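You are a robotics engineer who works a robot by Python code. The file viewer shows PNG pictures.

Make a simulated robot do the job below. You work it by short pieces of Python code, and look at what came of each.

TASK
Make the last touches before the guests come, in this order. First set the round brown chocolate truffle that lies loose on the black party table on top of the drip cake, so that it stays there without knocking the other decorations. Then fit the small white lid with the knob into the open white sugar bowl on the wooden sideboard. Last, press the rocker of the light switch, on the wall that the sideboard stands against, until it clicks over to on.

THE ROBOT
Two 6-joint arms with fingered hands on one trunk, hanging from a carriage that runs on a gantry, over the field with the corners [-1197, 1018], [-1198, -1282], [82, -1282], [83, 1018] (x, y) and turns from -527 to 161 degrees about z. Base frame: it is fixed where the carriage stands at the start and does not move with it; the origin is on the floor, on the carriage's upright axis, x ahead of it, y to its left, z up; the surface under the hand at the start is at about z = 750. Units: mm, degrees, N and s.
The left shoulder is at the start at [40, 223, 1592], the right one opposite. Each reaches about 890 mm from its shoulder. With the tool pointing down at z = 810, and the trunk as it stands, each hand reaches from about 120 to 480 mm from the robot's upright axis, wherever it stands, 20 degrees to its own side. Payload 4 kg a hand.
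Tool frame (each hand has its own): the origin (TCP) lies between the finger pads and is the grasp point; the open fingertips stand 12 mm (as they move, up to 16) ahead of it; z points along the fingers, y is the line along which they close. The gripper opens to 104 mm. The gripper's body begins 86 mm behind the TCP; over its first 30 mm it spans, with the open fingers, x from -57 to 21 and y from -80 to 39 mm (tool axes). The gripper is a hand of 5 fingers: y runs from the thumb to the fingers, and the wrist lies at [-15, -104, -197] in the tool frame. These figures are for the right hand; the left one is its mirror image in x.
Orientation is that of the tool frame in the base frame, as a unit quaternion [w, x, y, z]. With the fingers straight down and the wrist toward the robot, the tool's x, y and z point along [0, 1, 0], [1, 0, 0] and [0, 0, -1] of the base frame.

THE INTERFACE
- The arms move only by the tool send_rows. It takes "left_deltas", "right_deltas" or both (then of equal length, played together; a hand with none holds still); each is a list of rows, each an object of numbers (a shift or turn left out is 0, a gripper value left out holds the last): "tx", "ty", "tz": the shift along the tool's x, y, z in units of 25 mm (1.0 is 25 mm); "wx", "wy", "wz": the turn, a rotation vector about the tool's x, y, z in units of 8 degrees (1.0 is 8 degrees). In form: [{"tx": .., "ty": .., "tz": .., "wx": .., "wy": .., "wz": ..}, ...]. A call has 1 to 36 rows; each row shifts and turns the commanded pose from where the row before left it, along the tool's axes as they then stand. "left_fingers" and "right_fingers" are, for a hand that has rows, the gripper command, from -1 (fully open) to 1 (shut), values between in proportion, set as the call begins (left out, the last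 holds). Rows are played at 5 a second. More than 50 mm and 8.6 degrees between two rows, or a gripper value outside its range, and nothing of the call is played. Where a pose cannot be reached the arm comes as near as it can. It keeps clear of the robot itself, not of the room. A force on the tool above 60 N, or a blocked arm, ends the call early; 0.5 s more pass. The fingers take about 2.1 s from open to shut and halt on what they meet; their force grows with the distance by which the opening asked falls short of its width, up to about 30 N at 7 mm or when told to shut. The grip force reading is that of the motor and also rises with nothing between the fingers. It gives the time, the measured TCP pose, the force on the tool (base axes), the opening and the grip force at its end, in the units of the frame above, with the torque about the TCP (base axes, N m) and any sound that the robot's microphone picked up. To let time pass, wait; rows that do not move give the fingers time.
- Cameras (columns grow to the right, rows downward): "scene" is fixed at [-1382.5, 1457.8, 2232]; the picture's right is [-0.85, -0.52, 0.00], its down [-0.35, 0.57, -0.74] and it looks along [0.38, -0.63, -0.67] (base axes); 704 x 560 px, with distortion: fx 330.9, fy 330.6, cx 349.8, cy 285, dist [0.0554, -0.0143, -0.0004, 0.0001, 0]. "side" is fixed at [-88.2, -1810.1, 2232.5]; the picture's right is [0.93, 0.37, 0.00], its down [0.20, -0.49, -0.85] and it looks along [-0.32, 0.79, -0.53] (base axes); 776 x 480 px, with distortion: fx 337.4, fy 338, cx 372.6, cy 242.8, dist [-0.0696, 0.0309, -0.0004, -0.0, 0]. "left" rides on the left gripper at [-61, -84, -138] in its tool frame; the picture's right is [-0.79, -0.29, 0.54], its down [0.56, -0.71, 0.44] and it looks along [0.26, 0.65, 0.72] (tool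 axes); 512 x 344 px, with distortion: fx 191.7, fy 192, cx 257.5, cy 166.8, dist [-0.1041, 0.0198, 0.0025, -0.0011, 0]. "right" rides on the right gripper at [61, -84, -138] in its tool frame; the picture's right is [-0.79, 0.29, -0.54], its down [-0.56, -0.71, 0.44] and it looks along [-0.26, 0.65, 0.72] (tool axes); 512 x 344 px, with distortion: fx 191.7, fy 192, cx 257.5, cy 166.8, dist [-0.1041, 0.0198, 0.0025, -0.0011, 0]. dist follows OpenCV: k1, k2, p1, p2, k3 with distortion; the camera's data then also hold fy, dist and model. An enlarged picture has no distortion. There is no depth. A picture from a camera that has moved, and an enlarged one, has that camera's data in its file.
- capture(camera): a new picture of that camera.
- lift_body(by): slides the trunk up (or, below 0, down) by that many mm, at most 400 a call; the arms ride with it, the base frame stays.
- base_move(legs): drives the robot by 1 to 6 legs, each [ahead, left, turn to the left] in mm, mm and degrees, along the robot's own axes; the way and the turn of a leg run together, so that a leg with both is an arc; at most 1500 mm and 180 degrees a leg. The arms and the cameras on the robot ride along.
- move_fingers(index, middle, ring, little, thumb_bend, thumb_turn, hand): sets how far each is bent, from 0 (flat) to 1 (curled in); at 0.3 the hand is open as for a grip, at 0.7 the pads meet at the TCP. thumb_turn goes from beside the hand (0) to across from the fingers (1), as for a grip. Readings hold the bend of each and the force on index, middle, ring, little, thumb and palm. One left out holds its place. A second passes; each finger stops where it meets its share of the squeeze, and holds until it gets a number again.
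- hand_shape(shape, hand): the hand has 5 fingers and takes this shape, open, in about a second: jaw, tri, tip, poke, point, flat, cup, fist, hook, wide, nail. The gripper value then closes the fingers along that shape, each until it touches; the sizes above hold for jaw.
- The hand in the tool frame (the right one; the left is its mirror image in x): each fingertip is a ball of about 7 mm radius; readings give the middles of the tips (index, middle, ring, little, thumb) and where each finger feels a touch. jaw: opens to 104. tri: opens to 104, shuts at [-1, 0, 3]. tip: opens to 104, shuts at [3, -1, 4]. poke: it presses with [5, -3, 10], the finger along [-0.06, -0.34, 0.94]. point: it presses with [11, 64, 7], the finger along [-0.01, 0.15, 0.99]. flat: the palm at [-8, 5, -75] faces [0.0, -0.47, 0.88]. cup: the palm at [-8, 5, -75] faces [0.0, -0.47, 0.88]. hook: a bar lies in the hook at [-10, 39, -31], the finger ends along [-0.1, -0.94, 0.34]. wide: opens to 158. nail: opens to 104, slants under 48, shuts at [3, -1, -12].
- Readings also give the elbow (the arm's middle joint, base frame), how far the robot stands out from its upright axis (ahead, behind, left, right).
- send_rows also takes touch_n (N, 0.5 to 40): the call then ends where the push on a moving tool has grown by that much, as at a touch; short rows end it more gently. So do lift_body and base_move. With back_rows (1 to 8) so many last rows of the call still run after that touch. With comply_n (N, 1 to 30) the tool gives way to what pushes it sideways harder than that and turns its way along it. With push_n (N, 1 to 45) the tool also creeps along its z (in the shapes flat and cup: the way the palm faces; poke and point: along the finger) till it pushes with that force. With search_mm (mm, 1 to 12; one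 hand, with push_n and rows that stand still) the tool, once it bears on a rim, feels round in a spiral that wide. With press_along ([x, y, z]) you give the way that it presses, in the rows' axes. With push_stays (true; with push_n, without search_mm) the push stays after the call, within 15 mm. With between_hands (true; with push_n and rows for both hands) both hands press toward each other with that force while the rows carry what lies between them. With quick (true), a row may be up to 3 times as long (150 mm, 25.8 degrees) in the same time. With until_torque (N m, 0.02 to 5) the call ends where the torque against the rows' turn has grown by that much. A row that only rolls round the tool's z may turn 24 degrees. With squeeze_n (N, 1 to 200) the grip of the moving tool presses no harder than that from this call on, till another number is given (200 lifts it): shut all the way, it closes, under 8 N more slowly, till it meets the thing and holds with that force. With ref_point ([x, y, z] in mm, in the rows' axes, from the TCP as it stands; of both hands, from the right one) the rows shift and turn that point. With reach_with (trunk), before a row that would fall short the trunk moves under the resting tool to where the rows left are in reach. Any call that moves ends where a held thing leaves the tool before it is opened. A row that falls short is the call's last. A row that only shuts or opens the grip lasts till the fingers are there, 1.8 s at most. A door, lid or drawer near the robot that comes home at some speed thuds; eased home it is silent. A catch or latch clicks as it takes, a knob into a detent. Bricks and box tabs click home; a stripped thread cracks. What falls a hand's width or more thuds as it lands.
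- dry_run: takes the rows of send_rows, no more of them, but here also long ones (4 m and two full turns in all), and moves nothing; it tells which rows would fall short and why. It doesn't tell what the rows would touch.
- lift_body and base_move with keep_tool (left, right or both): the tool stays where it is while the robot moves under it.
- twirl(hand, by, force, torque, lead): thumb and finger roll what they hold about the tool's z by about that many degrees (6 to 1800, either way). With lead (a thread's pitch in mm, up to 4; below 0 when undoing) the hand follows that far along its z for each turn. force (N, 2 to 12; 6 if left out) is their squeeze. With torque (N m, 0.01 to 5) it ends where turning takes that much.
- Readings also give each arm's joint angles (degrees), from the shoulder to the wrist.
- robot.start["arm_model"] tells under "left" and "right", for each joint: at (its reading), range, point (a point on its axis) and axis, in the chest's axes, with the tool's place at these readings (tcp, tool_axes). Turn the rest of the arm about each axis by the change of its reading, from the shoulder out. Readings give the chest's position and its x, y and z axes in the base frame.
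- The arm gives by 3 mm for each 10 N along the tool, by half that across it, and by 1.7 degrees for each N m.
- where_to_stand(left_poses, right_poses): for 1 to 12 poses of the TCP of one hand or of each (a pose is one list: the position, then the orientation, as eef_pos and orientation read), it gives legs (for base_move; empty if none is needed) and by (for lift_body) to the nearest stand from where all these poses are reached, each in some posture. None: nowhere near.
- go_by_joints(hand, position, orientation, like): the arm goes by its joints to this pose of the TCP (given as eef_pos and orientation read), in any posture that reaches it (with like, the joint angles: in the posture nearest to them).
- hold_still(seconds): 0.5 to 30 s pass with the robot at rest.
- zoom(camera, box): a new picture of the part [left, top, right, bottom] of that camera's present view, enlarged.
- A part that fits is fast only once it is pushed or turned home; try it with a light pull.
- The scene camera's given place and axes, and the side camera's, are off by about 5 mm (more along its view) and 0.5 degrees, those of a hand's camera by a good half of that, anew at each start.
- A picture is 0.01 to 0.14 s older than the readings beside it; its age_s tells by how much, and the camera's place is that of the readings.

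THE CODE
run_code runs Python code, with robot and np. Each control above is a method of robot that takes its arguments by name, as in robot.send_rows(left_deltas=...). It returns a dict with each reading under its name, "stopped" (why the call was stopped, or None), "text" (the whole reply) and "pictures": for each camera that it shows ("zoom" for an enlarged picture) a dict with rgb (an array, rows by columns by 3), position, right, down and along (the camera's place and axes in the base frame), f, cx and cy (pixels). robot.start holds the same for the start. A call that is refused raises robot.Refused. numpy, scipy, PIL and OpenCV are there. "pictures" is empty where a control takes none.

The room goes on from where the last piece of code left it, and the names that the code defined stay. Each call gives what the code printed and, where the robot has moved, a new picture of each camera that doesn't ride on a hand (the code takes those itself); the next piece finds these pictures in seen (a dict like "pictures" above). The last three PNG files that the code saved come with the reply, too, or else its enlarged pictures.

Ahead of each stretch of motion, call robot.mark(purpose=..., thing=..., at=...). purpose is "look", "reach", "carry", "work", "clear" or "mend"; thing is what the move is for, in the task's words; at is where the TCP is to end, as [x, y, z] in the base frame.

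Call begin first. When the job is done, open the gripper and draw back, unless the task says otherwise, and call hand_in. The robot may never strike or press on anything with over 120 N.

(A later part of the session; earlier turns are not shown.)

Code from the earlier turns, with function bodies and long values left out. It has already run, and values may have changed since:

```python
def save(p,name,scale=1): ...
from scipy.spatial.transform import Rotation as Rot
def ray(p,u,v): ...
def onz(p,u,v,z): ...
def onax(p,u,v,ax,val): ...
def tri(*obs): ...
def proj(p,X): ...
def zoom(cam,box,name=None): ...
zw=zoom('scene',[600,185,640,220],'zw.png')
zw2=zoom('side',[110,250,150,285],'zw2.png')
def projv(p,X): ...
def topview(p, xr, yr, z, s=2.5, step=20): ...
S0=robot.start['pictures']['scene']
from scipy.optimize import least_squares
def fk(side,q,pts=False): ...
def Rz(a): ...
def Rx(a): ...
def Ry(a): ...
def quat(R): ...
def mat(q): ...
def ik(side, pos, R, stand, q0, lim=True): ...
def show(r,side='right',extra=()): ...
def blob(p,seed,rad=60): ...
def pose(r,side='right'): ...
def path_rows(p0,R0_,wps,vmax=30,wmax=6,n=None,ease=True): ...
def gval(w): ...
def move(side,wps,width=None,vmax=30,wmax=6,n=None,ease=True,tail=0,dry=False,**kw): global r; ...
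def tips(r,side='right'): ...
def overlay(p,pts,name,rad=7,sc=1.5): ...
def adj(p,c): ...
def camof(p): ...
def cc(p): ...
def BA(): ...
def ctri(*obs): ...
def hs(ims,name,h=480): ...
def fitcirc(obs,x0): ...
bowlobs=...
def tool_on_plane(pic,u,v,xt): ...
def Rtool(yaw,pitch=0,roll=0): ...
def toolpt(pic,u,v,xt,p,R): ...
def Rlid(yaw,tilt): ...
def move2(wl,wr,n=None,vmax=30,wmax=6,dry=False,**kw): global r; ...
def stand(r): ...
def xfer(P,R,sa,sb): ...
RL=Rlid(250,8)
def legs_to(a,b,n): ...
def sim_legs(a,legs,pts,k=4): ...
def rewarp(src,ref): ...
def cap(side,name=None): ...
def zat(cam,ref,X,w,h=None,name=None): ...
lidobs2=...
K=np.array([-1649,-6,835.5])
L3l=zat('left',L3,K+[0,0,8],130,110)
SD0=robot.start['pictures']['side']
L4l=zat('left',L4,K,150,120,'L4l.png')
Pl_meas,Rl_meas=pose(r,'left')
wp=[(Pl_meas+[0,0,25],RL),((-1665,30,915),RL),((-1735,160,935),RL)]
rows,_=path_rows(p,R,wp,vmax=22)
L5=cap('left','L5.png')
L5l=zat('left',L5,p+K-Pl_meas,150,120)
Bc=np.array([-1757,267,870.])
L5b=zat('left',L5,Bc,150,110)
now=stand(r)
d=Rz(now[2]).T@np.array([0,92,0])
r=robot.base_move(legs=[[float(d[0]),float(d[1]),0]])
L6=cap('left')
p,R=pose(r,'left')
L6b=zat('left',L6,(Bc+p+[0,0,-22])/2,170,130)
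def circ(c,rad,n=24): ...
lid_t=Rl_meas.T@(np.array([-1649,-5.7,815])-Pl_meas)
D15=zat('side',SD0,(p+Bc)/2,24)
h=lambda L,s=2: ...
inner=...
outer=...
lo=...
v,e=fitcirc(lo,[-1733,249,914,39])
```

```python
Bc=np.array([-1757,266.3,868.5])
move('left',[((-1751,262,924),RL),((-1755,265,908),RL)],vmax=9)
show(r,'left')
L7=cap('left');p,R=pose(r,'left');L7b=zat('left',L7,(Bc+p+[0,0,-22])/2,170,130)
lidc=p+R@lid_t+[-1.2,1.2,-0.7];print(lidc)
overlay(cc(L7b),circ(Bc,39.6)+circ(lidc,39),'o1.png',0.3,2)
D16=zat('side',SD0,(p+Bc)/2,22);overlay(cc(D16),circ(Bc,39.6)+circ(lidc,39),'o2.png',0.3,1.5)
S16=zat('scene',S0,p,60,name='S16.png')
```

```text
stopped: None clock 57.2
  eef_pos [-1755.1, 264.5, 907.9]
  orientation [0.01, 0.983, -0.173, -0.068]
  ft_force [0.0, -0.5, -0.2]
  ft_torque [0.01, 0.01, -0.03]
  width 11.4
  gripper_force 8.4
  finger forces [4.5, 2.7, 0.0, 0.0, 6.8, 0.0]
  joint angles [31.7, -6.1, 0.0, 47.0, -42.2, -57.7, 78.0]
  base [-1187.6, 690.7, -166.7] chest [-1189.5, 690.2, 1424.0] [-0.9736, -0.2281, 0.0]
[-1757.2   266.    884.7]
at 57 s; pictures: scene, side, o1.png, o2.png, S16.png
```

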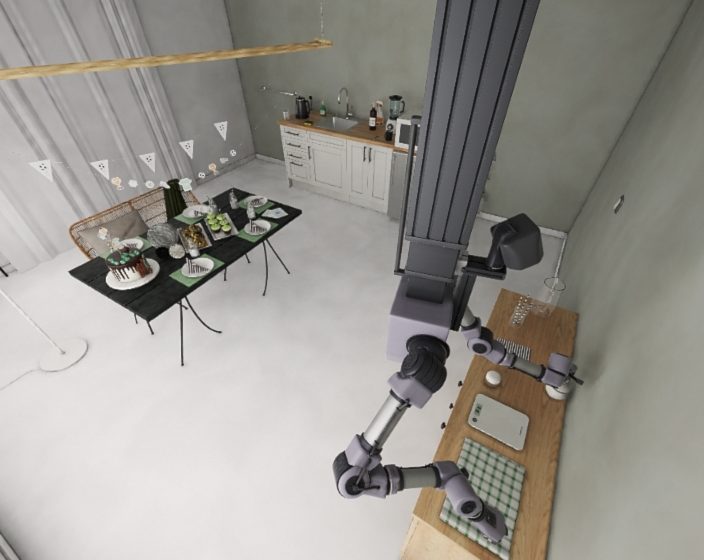

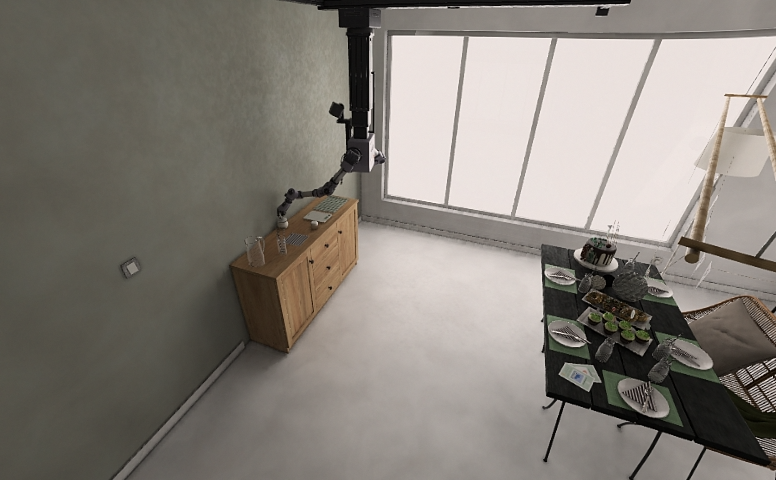

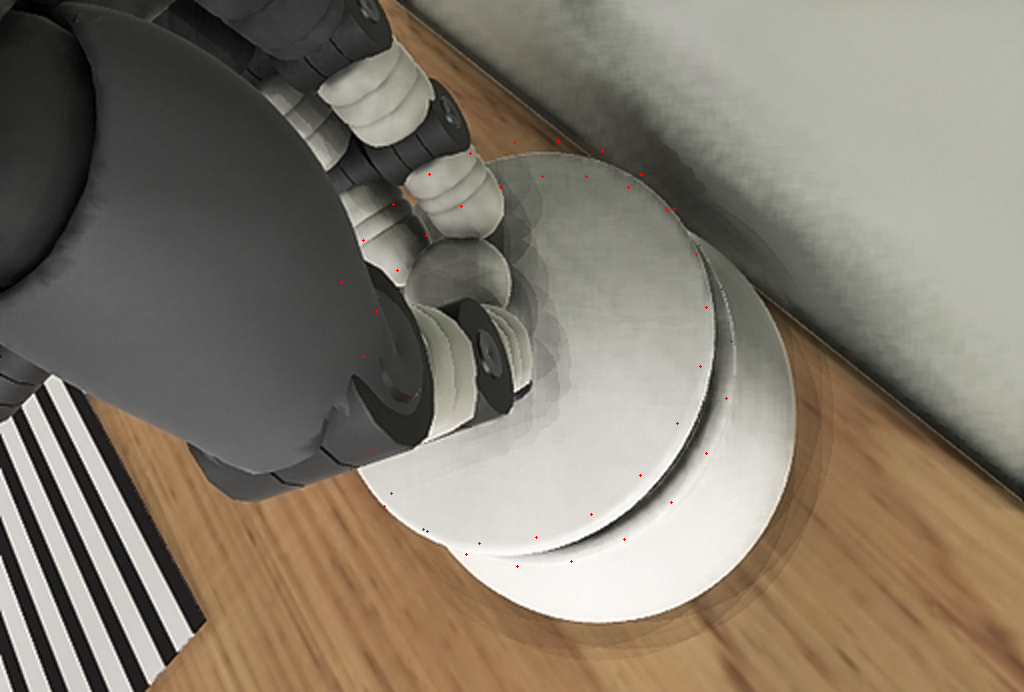

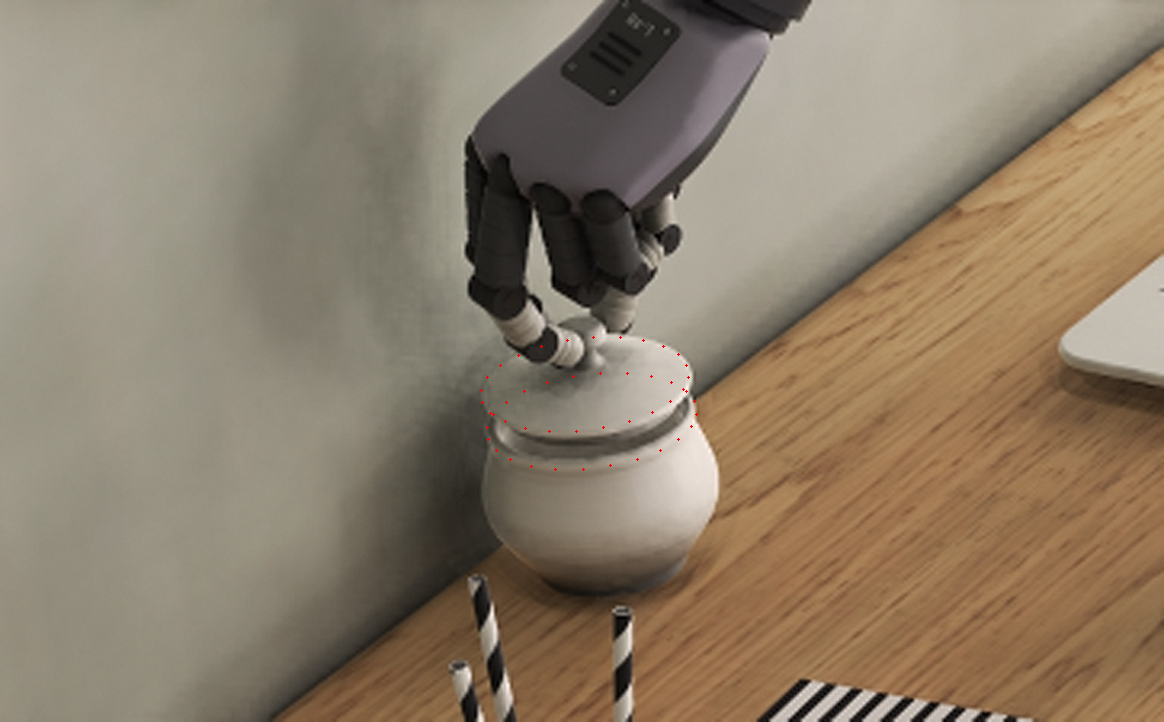

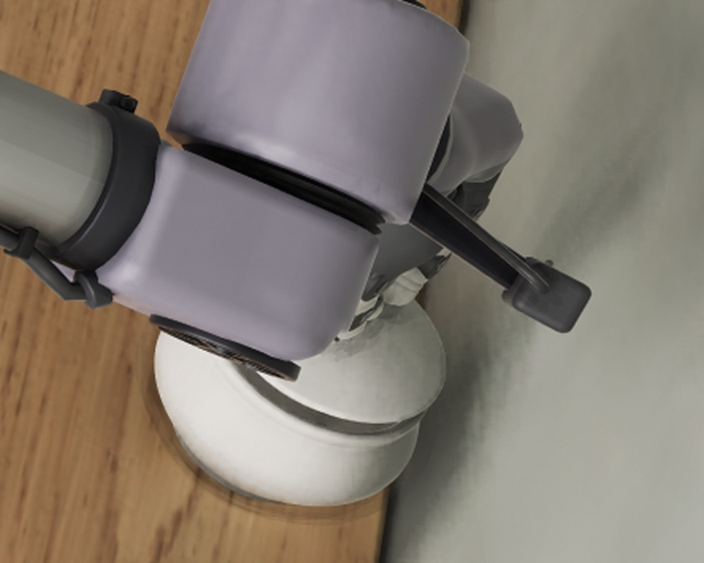

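```python
lo=[(L7b,h([(490,160),(550,152),(620,171),(680,222),(715,320),(700,405),(650,490),(590,535),(510,555),(440,541),(362,472)])),
    (D16,h([(482,398),(492,420),(530,436),(570,440),(620,434),(670,412),(693,378),(675,346),(630,335),(497,367)],1.5)),
    (S16,[(425,305),(441,335),(445,365),(435,400),(410,418),(375,423),(335,415),(300,398),(270,377)])]
def fit3(obs,x0,rad=None):
    def f(v):
        n=np.array([v[4],v[5],1.]);n/=np.linalg.norm(n);res=[]
        for p_,pts in obs:
            for u,w in pts:
                o,d=ray(cc(p_),u,w);X=o+d*((v[:3]-o)@n)/(d@n);e=X-v[:3];e/=np.linalg.norm(e)
                t=np.cross(n,e);m=np.cross(t,d);m/=np.linalg.norm(m)
                res.append((np.linalg.norm(X-v[:3])-v[3])*abs(m@e))
        return res
    s=least_squares(f,x0);return s.x[:4],np.degrees(s.x[4:]),np.round(s.fun,1)
print(fit3(lo,[-1757,266,885,39,0,0]))
print(fitcirc(lo,[-1757,266,885,39]))
print('on table',fit3(lidobs2+[(L3l,h([(445,149),(545,190),(594,305),(545,420),(435,470),(345,440),(300,245),(370,170)],1.5))],[-1650,-6,815,39,0,0]))
print('bowl',fit3(outer+bowlobs,[-1757,266,869,39,0,0]))
```

```text
(array([-1756.9,   267.6,   882.8,    39.3]), array([ 2.1, -2.8]), array([-0.2, -0.8, -1.4, -0.8,  0.4,  0.5,  0.8,  0.6, -0.1, -0.8, -0.8,
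        0.8,  1.1,  0.2,  0. ,  0.1, -0. , -0.2,  1.1,  0.1,  1. ,  1.9,
        0.4, -1.4, -1.1, -0.1,  0.6,  0.5, -0.2, -0.6]))
(array([-1755.9,   266.3,   883.1,    40.3]), array([-2.5, -2. , -1.5, -0.5,  0.6,  0.4,  0.6,  0.3, -0.6, -1.8, -3.4,
       -0.2,  0.6,  1.4,  2.3,  2.6,  0.4, -1.1,  2.8,  4. ,  2.6,  0.7,
       -0.2, -1.4, -0.8, -0.3,  0. , -0.3, -1.2, -1.7]))
on table (array([-1648.7,    -5.9,   814.4,    38.9]), array([-1.3, -0.3]), array([-0.1, -0.5, -0.5,  0. ,  1.8,  1.5,  1.1, -0.5,  0.4,  2.3,  3. ,
       -0.6, -0.3,  1.8,  0.7,  0.6,  0. , -3.4, -2.5, -0.9,  0.1, -0.3,
       -0.4, -0.7,  0.7, -0.4, -0.1, -1.8, -0.9, -0.8, -0.1, -0. ,  0.3,
        0.7,  0.2,  0.1,  0.8,  0.4,  0. , -0.7, -0.1, -0.1]))
bowl (array([-1756.9,   266.2,   868.7,    39.5]), array([ 0.3, -0.8]), array([ 0.2, -0.1, -0.4,  0.3,  0.4,  0.2, -0.6, -0.5, -0.7,  0.2,  0.2,
       -0.3, -0.1,  0.2, -0. ,  0.2, -0.2,  0.1, -0.8,  0.2, -0.3, -1.2,
        0.7,  0.8,  1. ,  0.3,  0.6,  0.9,  0.7, -0.6, -0.9, -0.2,  0.6]))
at 57 s; pictures: none, as the robot has not moved
```

```python
p,R=pose(r,'left')
Rc=Rx(-1.5)@Ry(-1.0)@R     # take out half of the measured tilt
pc=np.array([-1757,266.2,883])-Rc@R.T@(np.array([-1756.8,267.4,883])-p)
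print(pc)
rows,_=path_rows(p,R,[((pc[0],pc[1],903),Rc)],n=3,ease=False)
rows2,_=path_rows(np.array((pc[0],pc[1],903.)),Rc,[((pc[0],pc[1],888),Rc)],n=13,ease=False)
r=robot.send_rows(left_deltas=rows+rows2,touch_n=3)
show(r,'left',['fingertips','touch'])
L8=cap('left');p,R=pose(r,'left');L8b=zat('left',L8,Bc,170,130,'L8b.png')
D17=zat('side',SD0,Bc,16,name='D17.png');S17=zat('scene',S0,Bc,40,name='S17.png')
```

```text
[-1755.7   264.    908. ]
stopped: stopped in row 14 (left hand): the force on the tool changed by as much as was asked; the commanded pose now lies on the row's line, as far along as the tool got clock 60.4
  eef_pos [-1756.7, 265.0, 896.1]
  orientation [0.02, 0.983, -0.174, -0.056]
  ft_force [1.1, 0.4, 1.5]
  ft_torque [0.03, 0.03, -0.02]
  width 11.5
  gripper_force 8.1
  finger forces [4.6, 2.9, 0.0, 0.0, 7.3, 0.0]
  joint angles [33.2, -6.1, 0.0, 41.5, -45.5, -55.6, 81.2]
  fingertips [[-6.4, 11.6, 3.8], [9.8, 12.4, 3.6], [27.7, -5.2, -65.3], [42.6, -7.0, -71.3], [-0.1, -15.7, 2.5]]
  touch [[-4.3, 7.9, 3.1], [8.4, 6.8, 3.6], None, None, [-0.3, -10.1, 3.0]]
  base [-1187.6, 690.7, -166.7] chest [-1189.5, 690.2, 1424.0] [-0.9736, -0.2281, 0.0]
at 60 s; pictures: scene, side, L8b.png, D17.png, S17.png
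```

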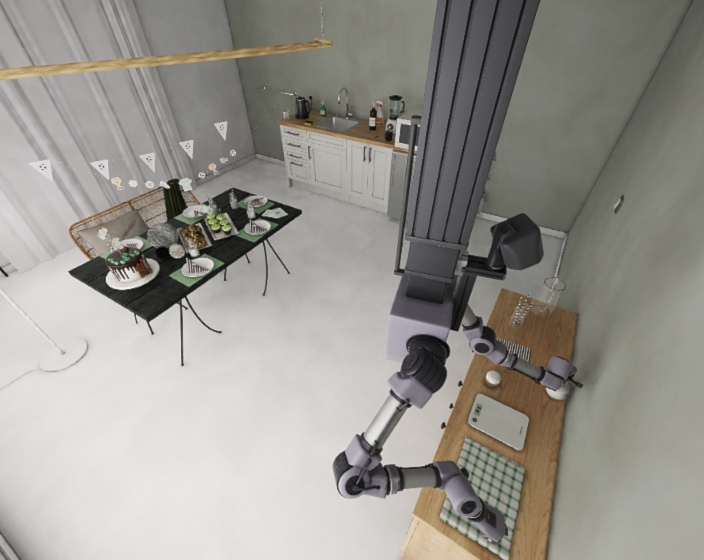

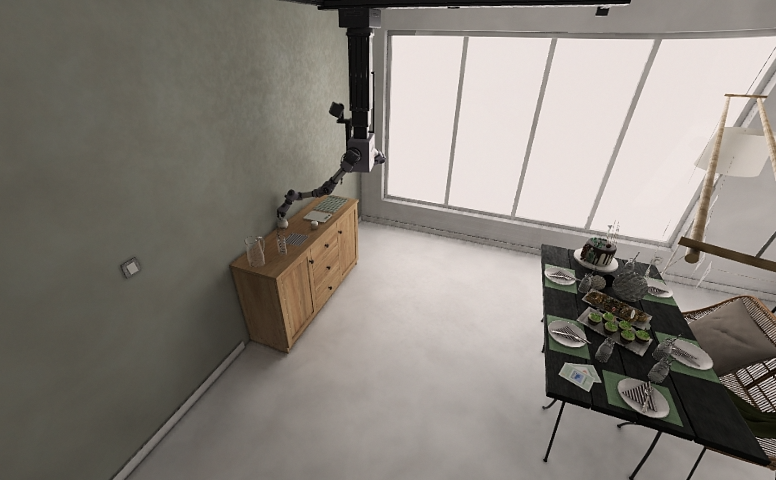

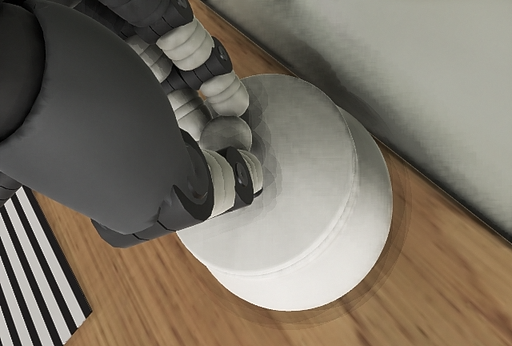

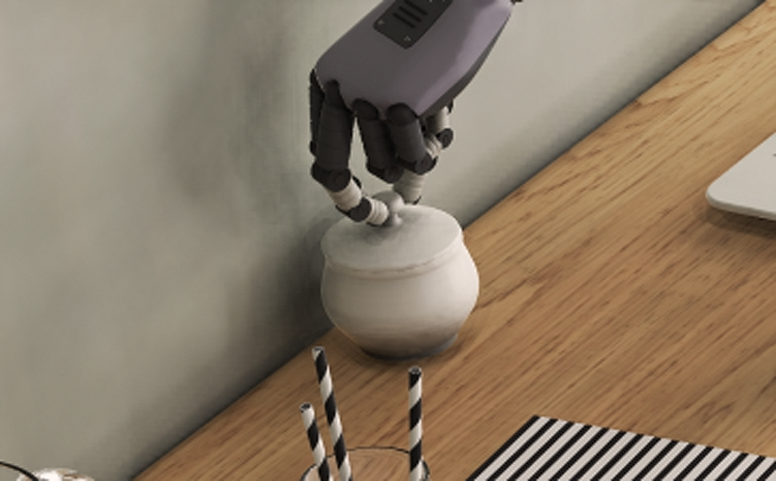

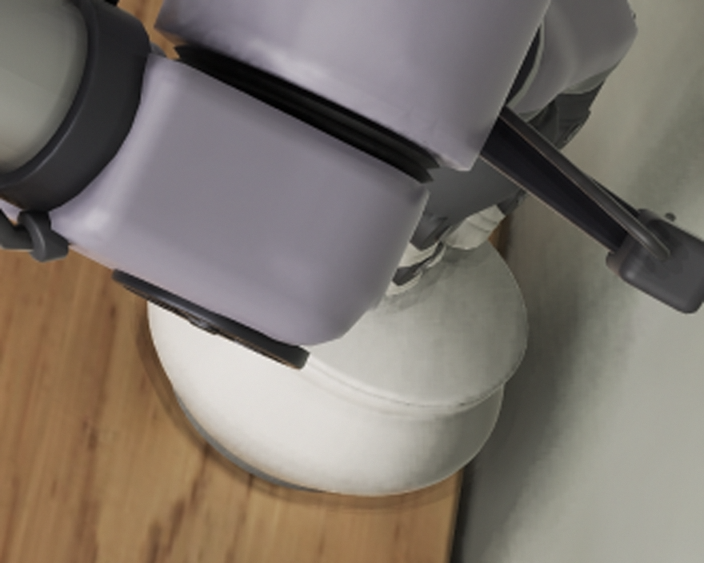

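```python
robot.mark(purpose='work',thing='small white lid',at=[-1756.5,265,895])
p,R=pose(r,'left')
r=robot.send_rows(left_deltas=[{'tx':0.0}]*4,push_n=5,press_along=[float(x) for x in R.T@np.array([0,0,-1.])])
show(r,'left',['fingertips','touch'])
D18=zat('side',SD0,Bc,16);L9=cap('left');L9b=zat('left',L9,Bc,170,130)
hs([D18,L9b],'cmp.png',481)
```

```text
stopped: None clock 61.6
  eef_pos [-1756.8, 264.9, 895.6]
  orientation [0.021, 0.983, -0.173, -0.058]
  ft_force [-0.2, 1.4, 3.2]
  ft_torque [0.03, -0.02, -0.01]
  width 11.6
  gripper_force 7.9
  finger forces [5.0, 2.9, 0.1, 0.0, 7.6, 0.0]
  joint angles [33.1, -6.1, 0.0, 41.5, -45.5, -55.4, 81.3]
  fingertips [[-6.4, 11.6, 3.8], [9.8, 12.4, 3.6], [27.7, -5.2, -65.3], [42.6, -7.0, -71.3], [-0.1, -15.7, 2.5]]
  touch [[-3.6, 8.7, 3.5], [8.3, 7.0, 4.1], None, None, [0.5, -10.1, 3.1]]
  base [-1187.6, 690.7, -166.7] chest [-1189.7, 690.2, 1424.0] [-0.9737, -0.228, 0.0003]
at 62 s; pictures: scene, side, cmp.png
```

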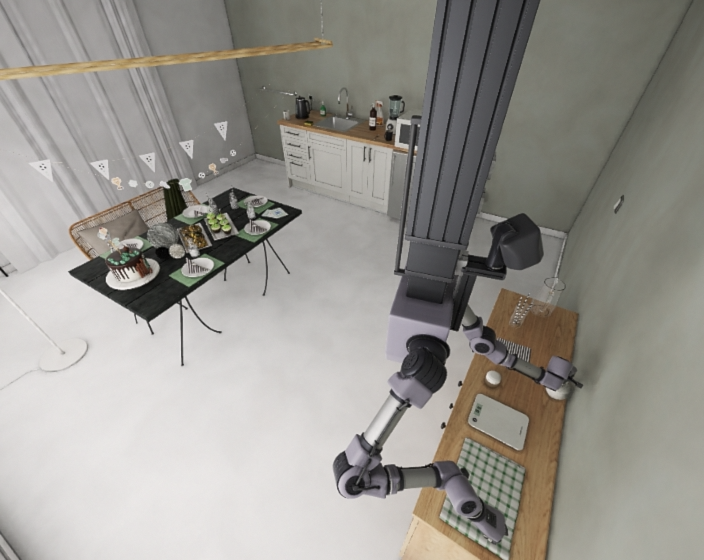

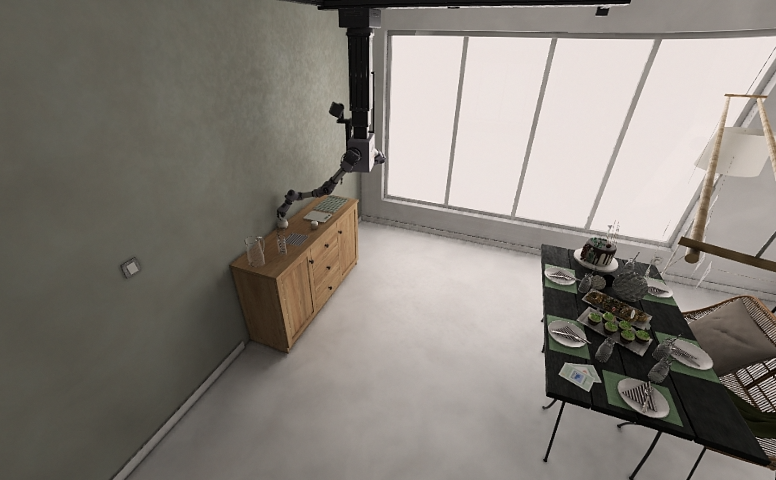

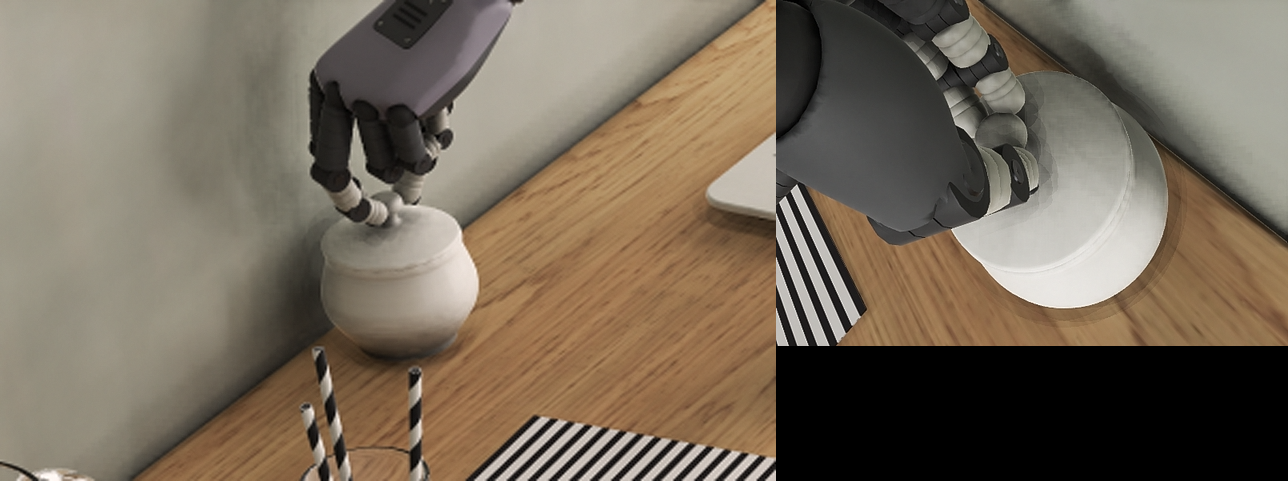

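```python
robot.mark(purpose='clear',thing='small white lid',at=[-1660,220,1000])
r=robot.send_rows(left_deltas=[{'tx':0.0}]*3,left_fingers=gval(38))
show(r,'left')
assert r['left_width']>32 and max(r['left_finger forces'])<0.5
p,R=pose(r,'left')
move('left',[(p+[2,0,28],R),(p+[25,-8,65],R),((-1660,225,1000),Rlid(235,10))],vmax=22)
show(r,'left')
D19=zat('side',SD0,Bc,16);S19=zat('scene',S0,Bc,36);hs([D19,S19],'cmp.png',563)
L10=cap('left');L10b=zat('left',L10,Bc,130,100,'L10b.png')
now=stand(r);qL=r['left_joint angles']
Rs=Rtool(186,80);tipt=np.array([-5,-3,10.])
print('finger dir',Rs@np.array([.06,-.34,.94])*100)
for st in [(now[0],-600,now[2],1564),(now[0],-660,now[2],1564),(now[0],-540,now[2],1564)]:
    for x in (-1700,-1795):
        print(st,x,*ik('left',np.array([x,-981,1184])-Rs@tipt,Rs,st,[10,10,0,80,0,50,0]))
```

```text
stopped: None clock 64.4
  eef_pos [-1756.9, 264.9, 895.9]
  orientation [0.021, 0.983, -0.173, -0.056]
  ft_force [0.5, -0.6, 0.4]
  ft_torque [-0.03, -0.01, -0.01]
  width 35.8
  gripper_force 0.0
  finger forces [0.0, 0.1, 0.1, 0.1, 0.0, 0.0]
  joint angles [33.3, -6.1, 0.0, 41.3, -45.5, -55.5, 81.3]
  base [-1187.6, 690.7, -166.7] chest [-1188.9, 689.6, 1423.5] [-0.9736, -0.2281, 0.0]
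stopped: None clock 66.8
  eef_pos [-1659.8, 226.6, 994.4]
  orientation [0.03, 0.95, -0.299, -0.085]
  ft_force [0.4, 0.0, 0.3]
  ft_torque [-0.02, 0.03, -0.03]
  width 35.8
  gripper_force 0.0
  finger forces [0.1, 0.0, 0.0, 0.0, 0.0, 0.0]
  joint angles [12.4, 1.9, 0.0, 93.8, -21.8, -69.0, 45.8]
  base [-1187.6, 690.6, -166.7] chest [-1188.7, 689.5, 1423.5] [-0.9737, -0.228, -0.0001]
finger dir [-85.6 -15.  -49.8]
(-1188.7, -600, -166.82115580232616, 1564) -1700 [ 0.8  2.2  0.  73.8 -8.  43.1 11.1] 0.0 [-1208.2  -846.9  1220.6]
(-1188.7, -600, -166.82115580232616, 1564) -1795 [18.3 -0.5  0.  51.4 -8.8 47.7  8.7] 0.0 [-1310.8  -854.7  1246.9]
(-1188.7, -660, -166.82115580232616, 1564) -1700 [ -1.8  -5.4   0.   76.8 -13.4  42.3   8.5] 0.0 [-1203.1  -859.4  1220.6]
(-1188.7, -660, -166.82115580232616, 1564) -1795 [ 15.   -6.7   0.   56.4 -10.9  45.5   4.3] 0.0 [-1300.6  -873.8  1241.7]
(-1188.7, -540, -166.82115580232616, 1564) -1700 [ 4.3  9.   0.  68.  -4.  45.6 14.3] 0.0 [-1218.5  -831.3  1227.3]
(-1188.7, -540, -166.82115580232616, 1564) -1795 [23.4  5.3  0.  42.2 -7.6 52.4 13.2] 0.0 [-1329.2  -834.4  1261.6]
at 67 s; pictures: scene, side, cmp.png, L10b.png
```

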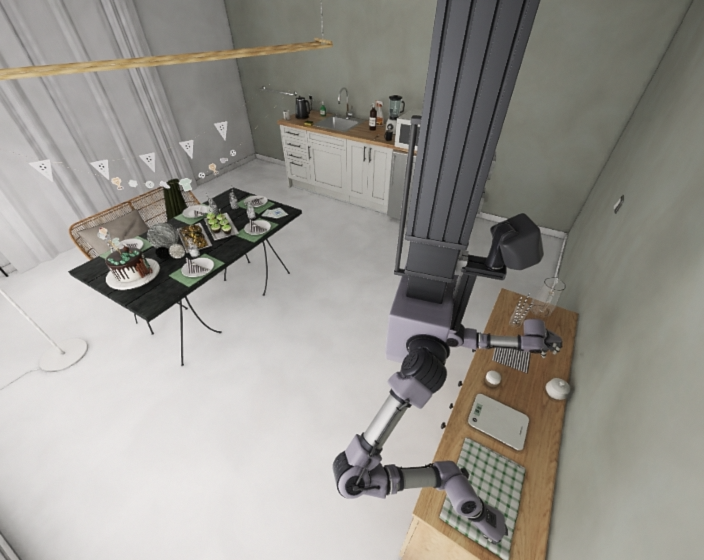

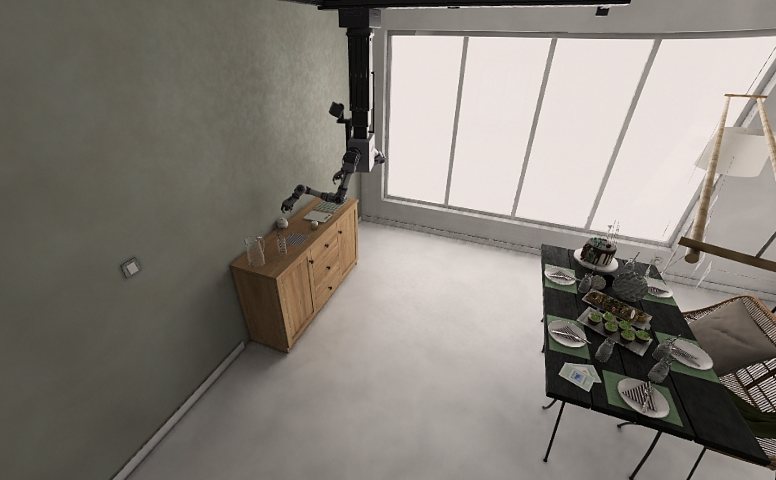

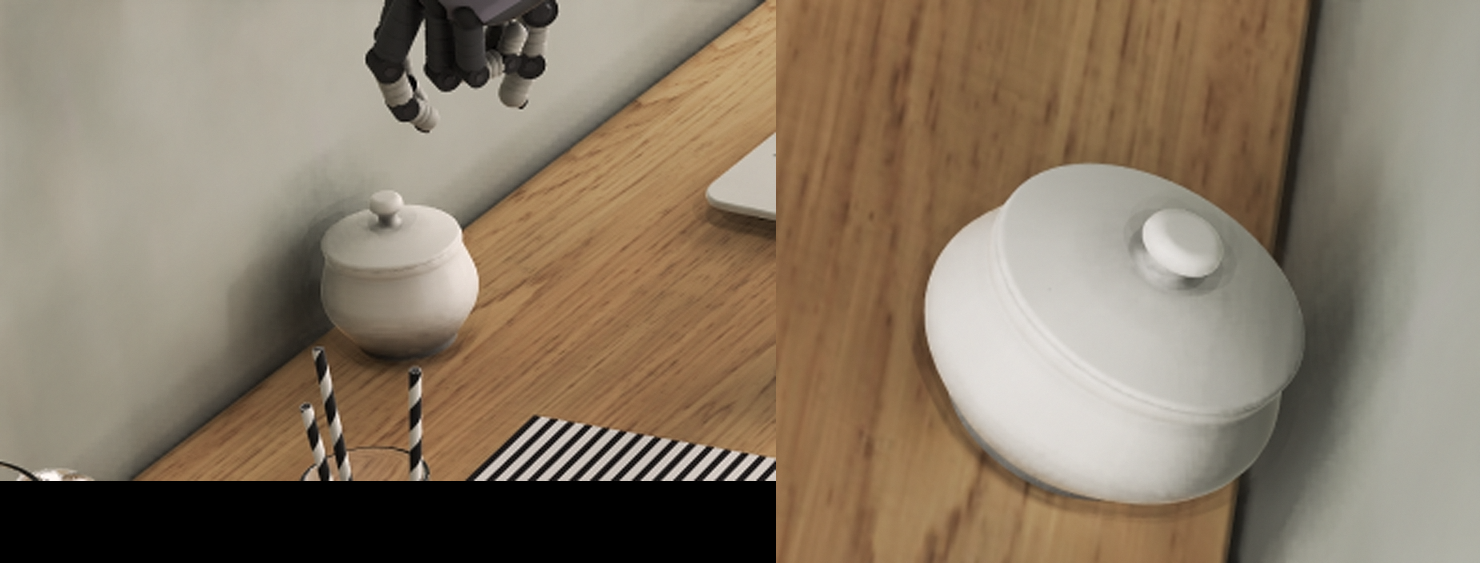

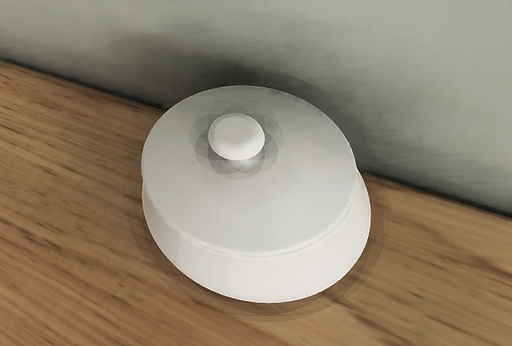

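```python
SW=(now[0],-580,now[2],1564)
qs=ik('left',np.array([-1690,-978,1188])-Rs@tipt,Rs,SW,[10,10,0,80,0,50,0])[0];print(qs)
hpL=np.array([[0,0,0],[-11,35,12],[10,60,-30],[55,20,-50],[0,-35,10],[-61,-84,-138],[15,-104,-197]])
B=Rz(now[2])
for s in np.linspace(0,1,9):
    q=np.array(qL)*(1-s)+qs*s;T,A_=fk('left',q);Wp=(B@((A_@hpL.T).T+T).T).T+[now[0],now[1],1564]
    print(round(s,2),Wp[0],'min x',Wp[:,0].min().round(),'min z',Wp[:,2].min().round())
print(r['right_eef_pos'],r['right_elbow'])
```

```text
[-0.2  4.6  0.  75.3 -6.3 42.6 12. ]
0.0 [-1658.4   226.4  1135.3] min x -1689.0 min z 1122.0
0.12 [-1685.    229.7  1130.6] min x -1719.0 min z 1113.0
0.25 [-1706.3   236.3  1130.1] min x -1742.0 min z 1108.0
0.38 [-1721.3   245.2  1133.7] min x -1758.0 min z 1108.0
0.5 [-1729.1   255.1  1141. ] min x -1764.0 min z 1111.0
0.62 [-1729.2   265.   1151.3] min x -1762.0 min z 1118.0
0.75 [-1721.2   274.1  1164.1] min x -1750.0 min z 1129.0
0.88 [-1704.9   281.7  1178.2] min x -1729.0 min z 1142.0
1.0 [-1680.2   287.5  1192.7] min x -1699.0 min z 1124.0
[-1585.7, 994.8, 959.5] [-1204.0, 1167.3, 1216.5]
at 67 s; pictures: none, as the robot has not moved
```

```python
robot.mark(purpose='reach',thing='rocker of the light switch',at=[-1780,-977,1189])
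r=robot.lift_body(by=140)
r=robot.hand_shape(shape='poke',hand='left')
now=stand(r);SW=(now[0],-580,now[2],now[3])
Ppk=np.array([-1665,-972,1192])-Rs@tipt
qs=ik('left',Ppk,Rs,SW,[10,10,0,80,0,50,0])[0]
Pn,Rn=xfer(Ppk,Rs,SW,now)
r=robot.go_by_joints(hand='left',position=[float(x) for x in Pn],orientation=quat(Rn),like=[float(x) for x in qs])
show(r,'left',['fingertips']);print(r['right_eef_pos'],tips(r,'right')[:,2].min())
assert r['stopped'] is None and np.linalg.norm(np.array(r['left_eef_pos'])-Pn)<15 and tips(r,'right')[:,2].min()>1070
now=stand(r);d=Rz(now[2]).T@np.array([6,-580-now[1],0])
r=robot.base_move(legs=[[float(d[0]),float(d[1]),0]])
show(r,'left',['fingertips']);print(r['right_eef_pos'])
L12=cap('left','L12.png');Sw=np.array([-1795,-981,1200.]);L12s=zat('left',L12,Sw,150,130,'L12s.png')
```

```text
Traceback (most recent call last):
  File "code50", line 9, in <module>
    r=robot.go_by_joints(hand='left',position=[float(x) for x in Pn],orientation=quat(Rn),like=[float(x) for x in qs])
Refused: it found no way there; nothing moved
at 71 s; pictures: scene, side
```

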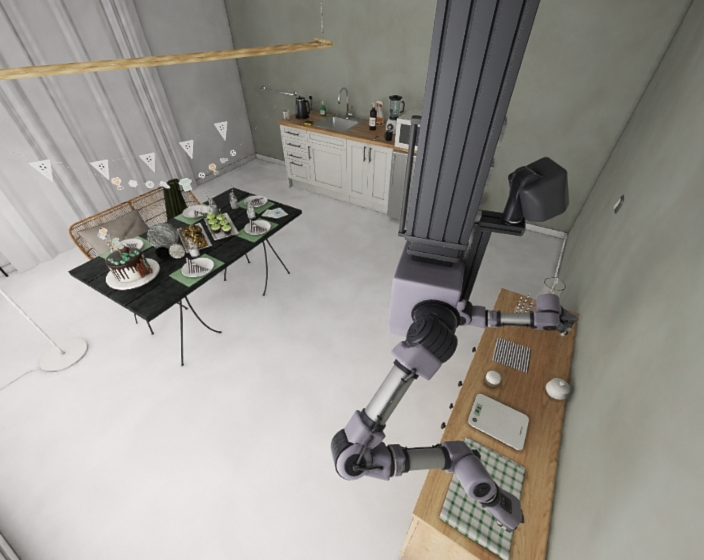

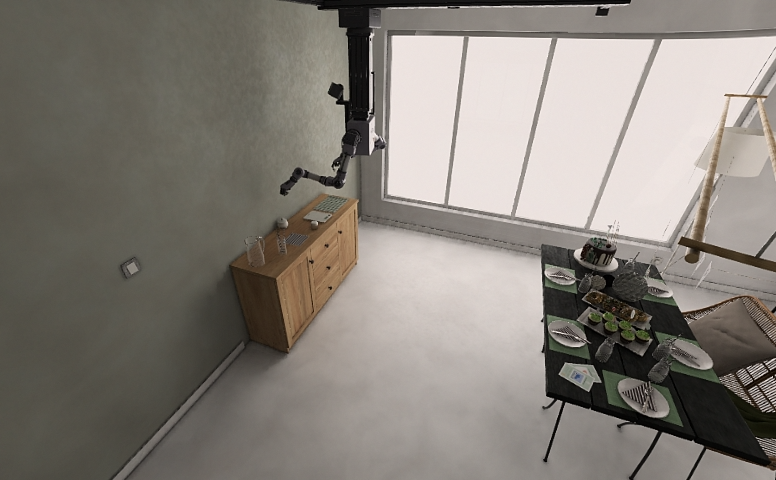

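```python
show(r,'left',['fingertips']);qL=np.array(r['left_joint angles']);now=stand(r);B=Rz(now[2]);org=np.array([now[0],now[1],now[3]])
def joint_rows(side,q0,q1,n):
    w=np.ones(n);w[0]=.4;w[-1]=.3;w[1]=.8;w[-2]=.7;S=np.r_[0,np.cumsum(w)/w.sum()]
    F=[fk(side,q0*(1-s)+q1*s) for s in S];rows=[]
    for (p0,R0_),(p1,R1_) in zip(F[:-1],F[1:]):
        R0_=Rot.from_matrix(R0_).as_matrix();R1_=Rot.from_matrix(R1_).as_matrix()
        rows.append(dict(zip(['tx','ty','tz','wx','wy','wz'],[float(x) for x in np.r_[R0_.T@(p1-p0)/25,np.degrees(Rot.from_matrix(R0_.T@R1_).as_rotvec())/8]])))
    return rows,F
rows,F=joint_rows('left',qL,qs,15)
print(qs,max(np.linalg.norm([x['wx'],x['wy'],x['wz']]) for x in rows)*8,min((B@f[0]+org)[0] for f in F))
print(robot.dry_run(left_deltas=rows)['text'])
```

```text
stopped: None clock 70.6
  eef_pos [-1660.4, 225.4, 1134.7]
  orientation [0.03, 0.95, -0.299, -0.085]
  ft_force [0.5, 0.1, -0.5]
  ft_torque [0.0, 0.01, 0.0]
  width 0.0
  gripper_force 0.0
  finger forces [0.0, 0.0, 0.1, 0.0, 0.0, 0.0]
  joint angles [12.5, 1.9, 0.0, 93.8, -21.8, -69.1, 45.9]
  fingertips [[-4.8, -6.9, 0.4], [9.7, -4.7, -42.1], [25.9, -7.5, -47.8], [41.3, -8.6, -55.1], [-15.0, 2.6, -34.8]]
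  base [-1187.6, 690.7, -166.7] chest [-1190.0, 690.1, 1563.0] [-0.9736, -0.2281, 0.0]
[-5.1  5.   0.  81.5 -5.6 41.4 11.7] 6.927496295427334 -1716.4283228524337
every row is in reach
left fingertips at the last pose, as now bent (base frame): [[-1654.0, 298.0, 1190.0], [-1612.0, 288.0, 1200.0], [-1603.0, 272.0, 1199.0], [-1594.0, 257.0, 1197.0], [-1623.0, 312.0, 1206.0]]
at 71 s; pictures: scene, side
```

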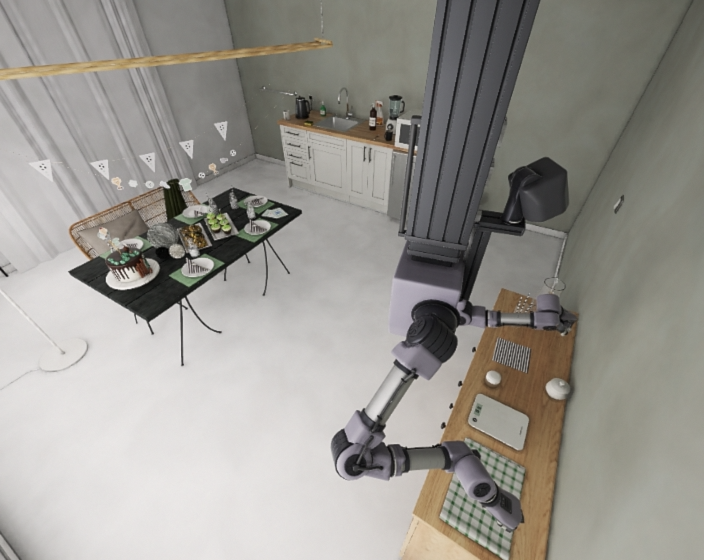

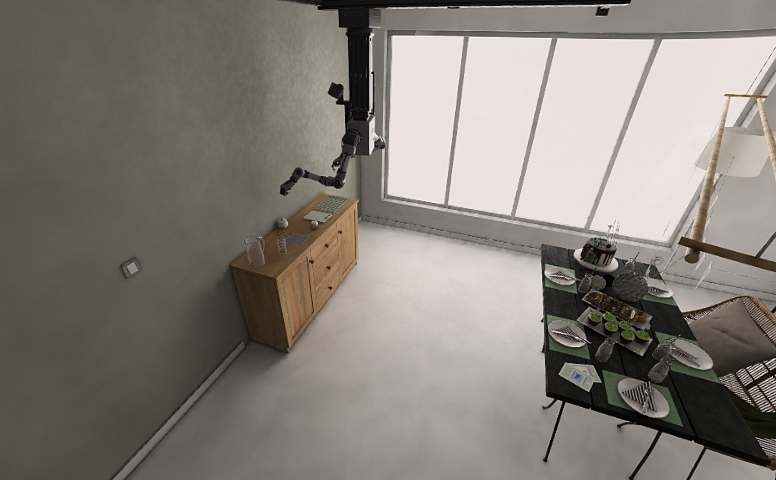

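```python
r=robot.send_rows(left_deltas=rows)
show(r,'left');print(r['right_eef_pos'],tips(r,'right')[:,2].min(),r['left_elbow'])
assert r['stopped'] is None and np.linalg.norm(np.array(r['left_eef_pos'])-Pn)<20 and tips(r,'right')[:,2].min()>1070 and r['left_joint angles'][5]>20
now=stand(r);d=Rz(now[2]).T@np.array([6,-580-now[1],0])
r=robot.base_move(legs=[[float(d[0]),float(d[1]),0]])
show(r,'left',['fingertips']);print(r['right_eef_pos'])
L12=cap('left','L12.png');Sw=np.array([-1795,-981,1200.]);L12s=zat('left',L12,Sw,150,130,'L12s.png')
```

```text
stopped: None clock 74.1
  eef_pos [-1654.1, 293.8, 1196.6]
  orientation [0.476, 0.571, -0.512, -0.43]
  ft_force [-0.4, 0.3, -0.2]
  ft_torque [0.03, -0.02, 0.03]
  width 0.0
  gripper_force 0.2
  finger forces [0.0, 0.0, 0.0, 0.0, 0.0, 0.0]
  joint angles [-5.2, 4.9, 0.0, 81.7, -5.4, 41.1, 11.6]
  base [-1187.6, 690.7, -166.7] chest [-1190.1, 690.1, 1563.0] [-0.9736, -0.2281, 0.0]
[-1586.2, 995.0, 1100.5] 1096.049783694376 [-1170.3, 434.3, 1217.4]
stopped: None clock 81.2
  eef_pos [-1650.9, -974.5, 1196.6]
  orientation [0.476, 0.571, -0.512, -0.43]
  ft_force [0.0, -0.2, 0.2]
  ft_torque [0.0, 0.0, 0.03]
  width 0.0
  gripper_force 0.1
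  finger forces [0.0, 0.0, 0.0, 0.0, 0.1, 0.1]
  joint angles [-5.2, 4.9, 0.0, 81.7, -5.4, 41.0, 11.7]
  fingertips [[-3.4, -11.7, -1.8], [10.0, -4.3, -46.9], [26.1, -8.5, -55.0], [42.0, -10.1, -62.0], [-15.3, -0.1, -35.2]]
  base [-1185.8, -575.4, -167.0] chest [-1184.1, -578.6, 1563.1] [-0.974, -0.2266, 0.0]
[-1579.3, -272.7, 1101.9]
at 81 s; pictures: scene, side, L12.png, L12s.png
```

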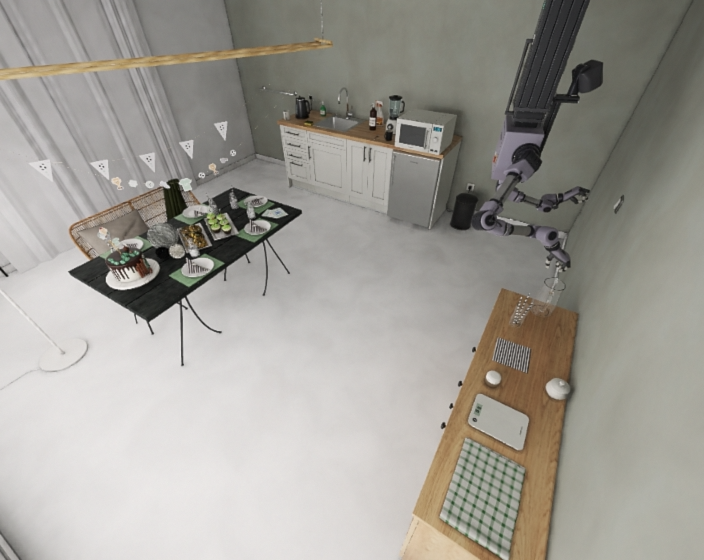

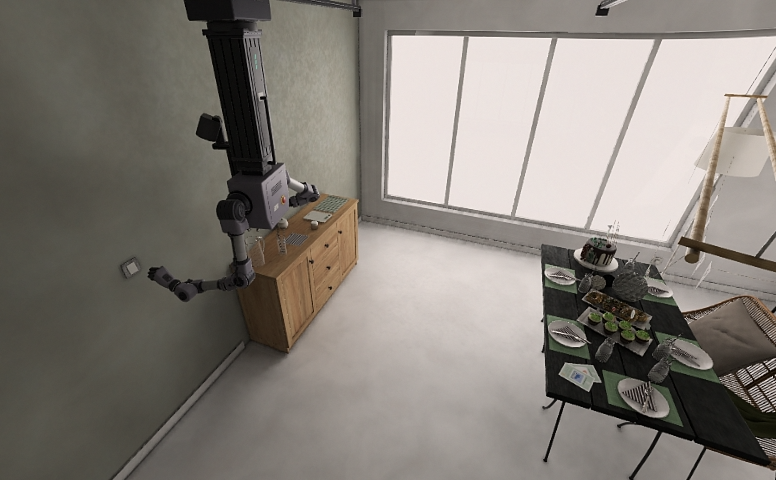

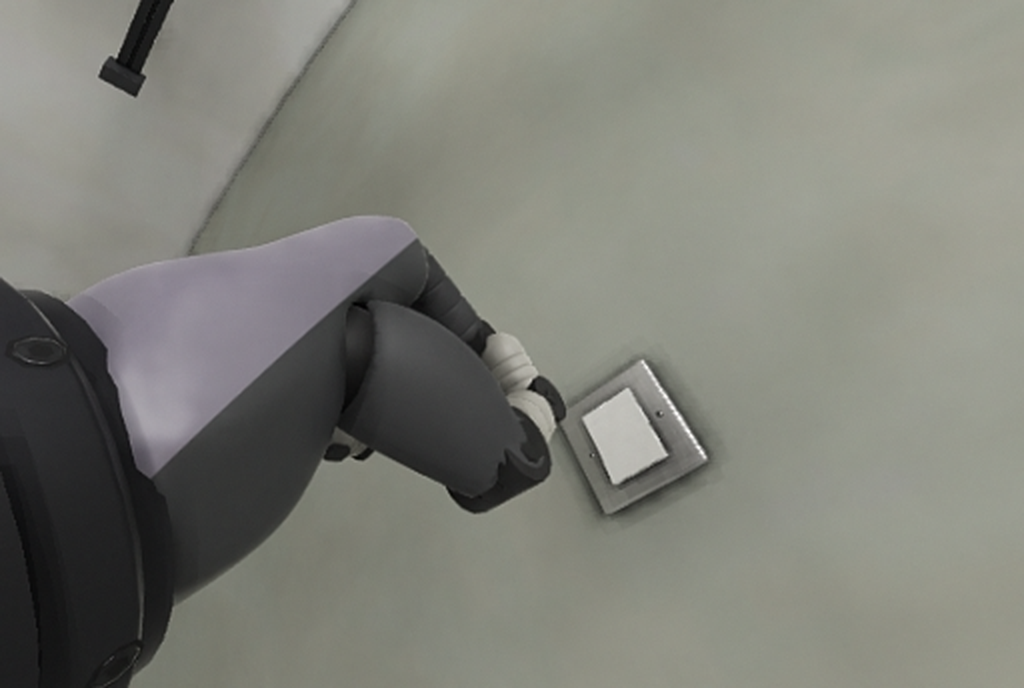

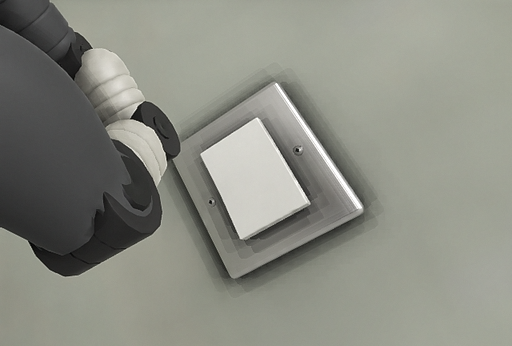

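```python
print(r['left_bend'],r['left_shape'])
for n,a,b,c in [('tl',(357,210),(336,217),(201,153)),('tr',(356,260),(442,159),(257,118)),('br',(258,383),(509,276),(309,202)),('bl',(260,337),(403,336),(241,238))]:
    print(n,ctri((zw,*a),(zw2,*b),(L12s,*c)))
print('screw',ctri((zw,325,338),(zw2,487,202),(L12s,298,150)))
p,R=pose(r,'left');tpl=tips(r,'left');print(tpl)
S20=zat('scene',S0,p+[-10,0,0],30);D20=zat('side',SD0,p+[-40,0,0],60)
overlay(cc(S20),[tpl[0],tpl[4]],'o1.png',7,1.3);overlay(cc(D20),[tpl[0],tpl[4]],'o2.png',7,1.3)
```

```text
[0.75, 0.93, 0.95, 0.96, 1.0, 0.88] poke
tl (array([-1798. , -1003.4,  1225.5]), [2.4, 2.4, 3.8])
tr (array([-1798.7,  -960.5,  1224.8]), [2.1, 2.0, 3.3])
br (array([-1791. ,  -959.6,  1169.7]), [2.9, 2.1, 4.2])
bl (array([-1790.9, -1003.2,  1169.8]), [2.0, 3.0, 4.0])
screw (array([-1801.3,  -950.7,  1197. ]), [2.3, 2.0, 3.5])
[[-1647.4  -970.7  1185.4]
 [-1603.2  -979.5  1200.6]
 [-1592.8  -994.6  1197.9]
 [-1584.  -1009.6  1197.5]
 [-1618.   -955.6  1202.8]]
at 81 s; pictures: o1.png, o2.png
```

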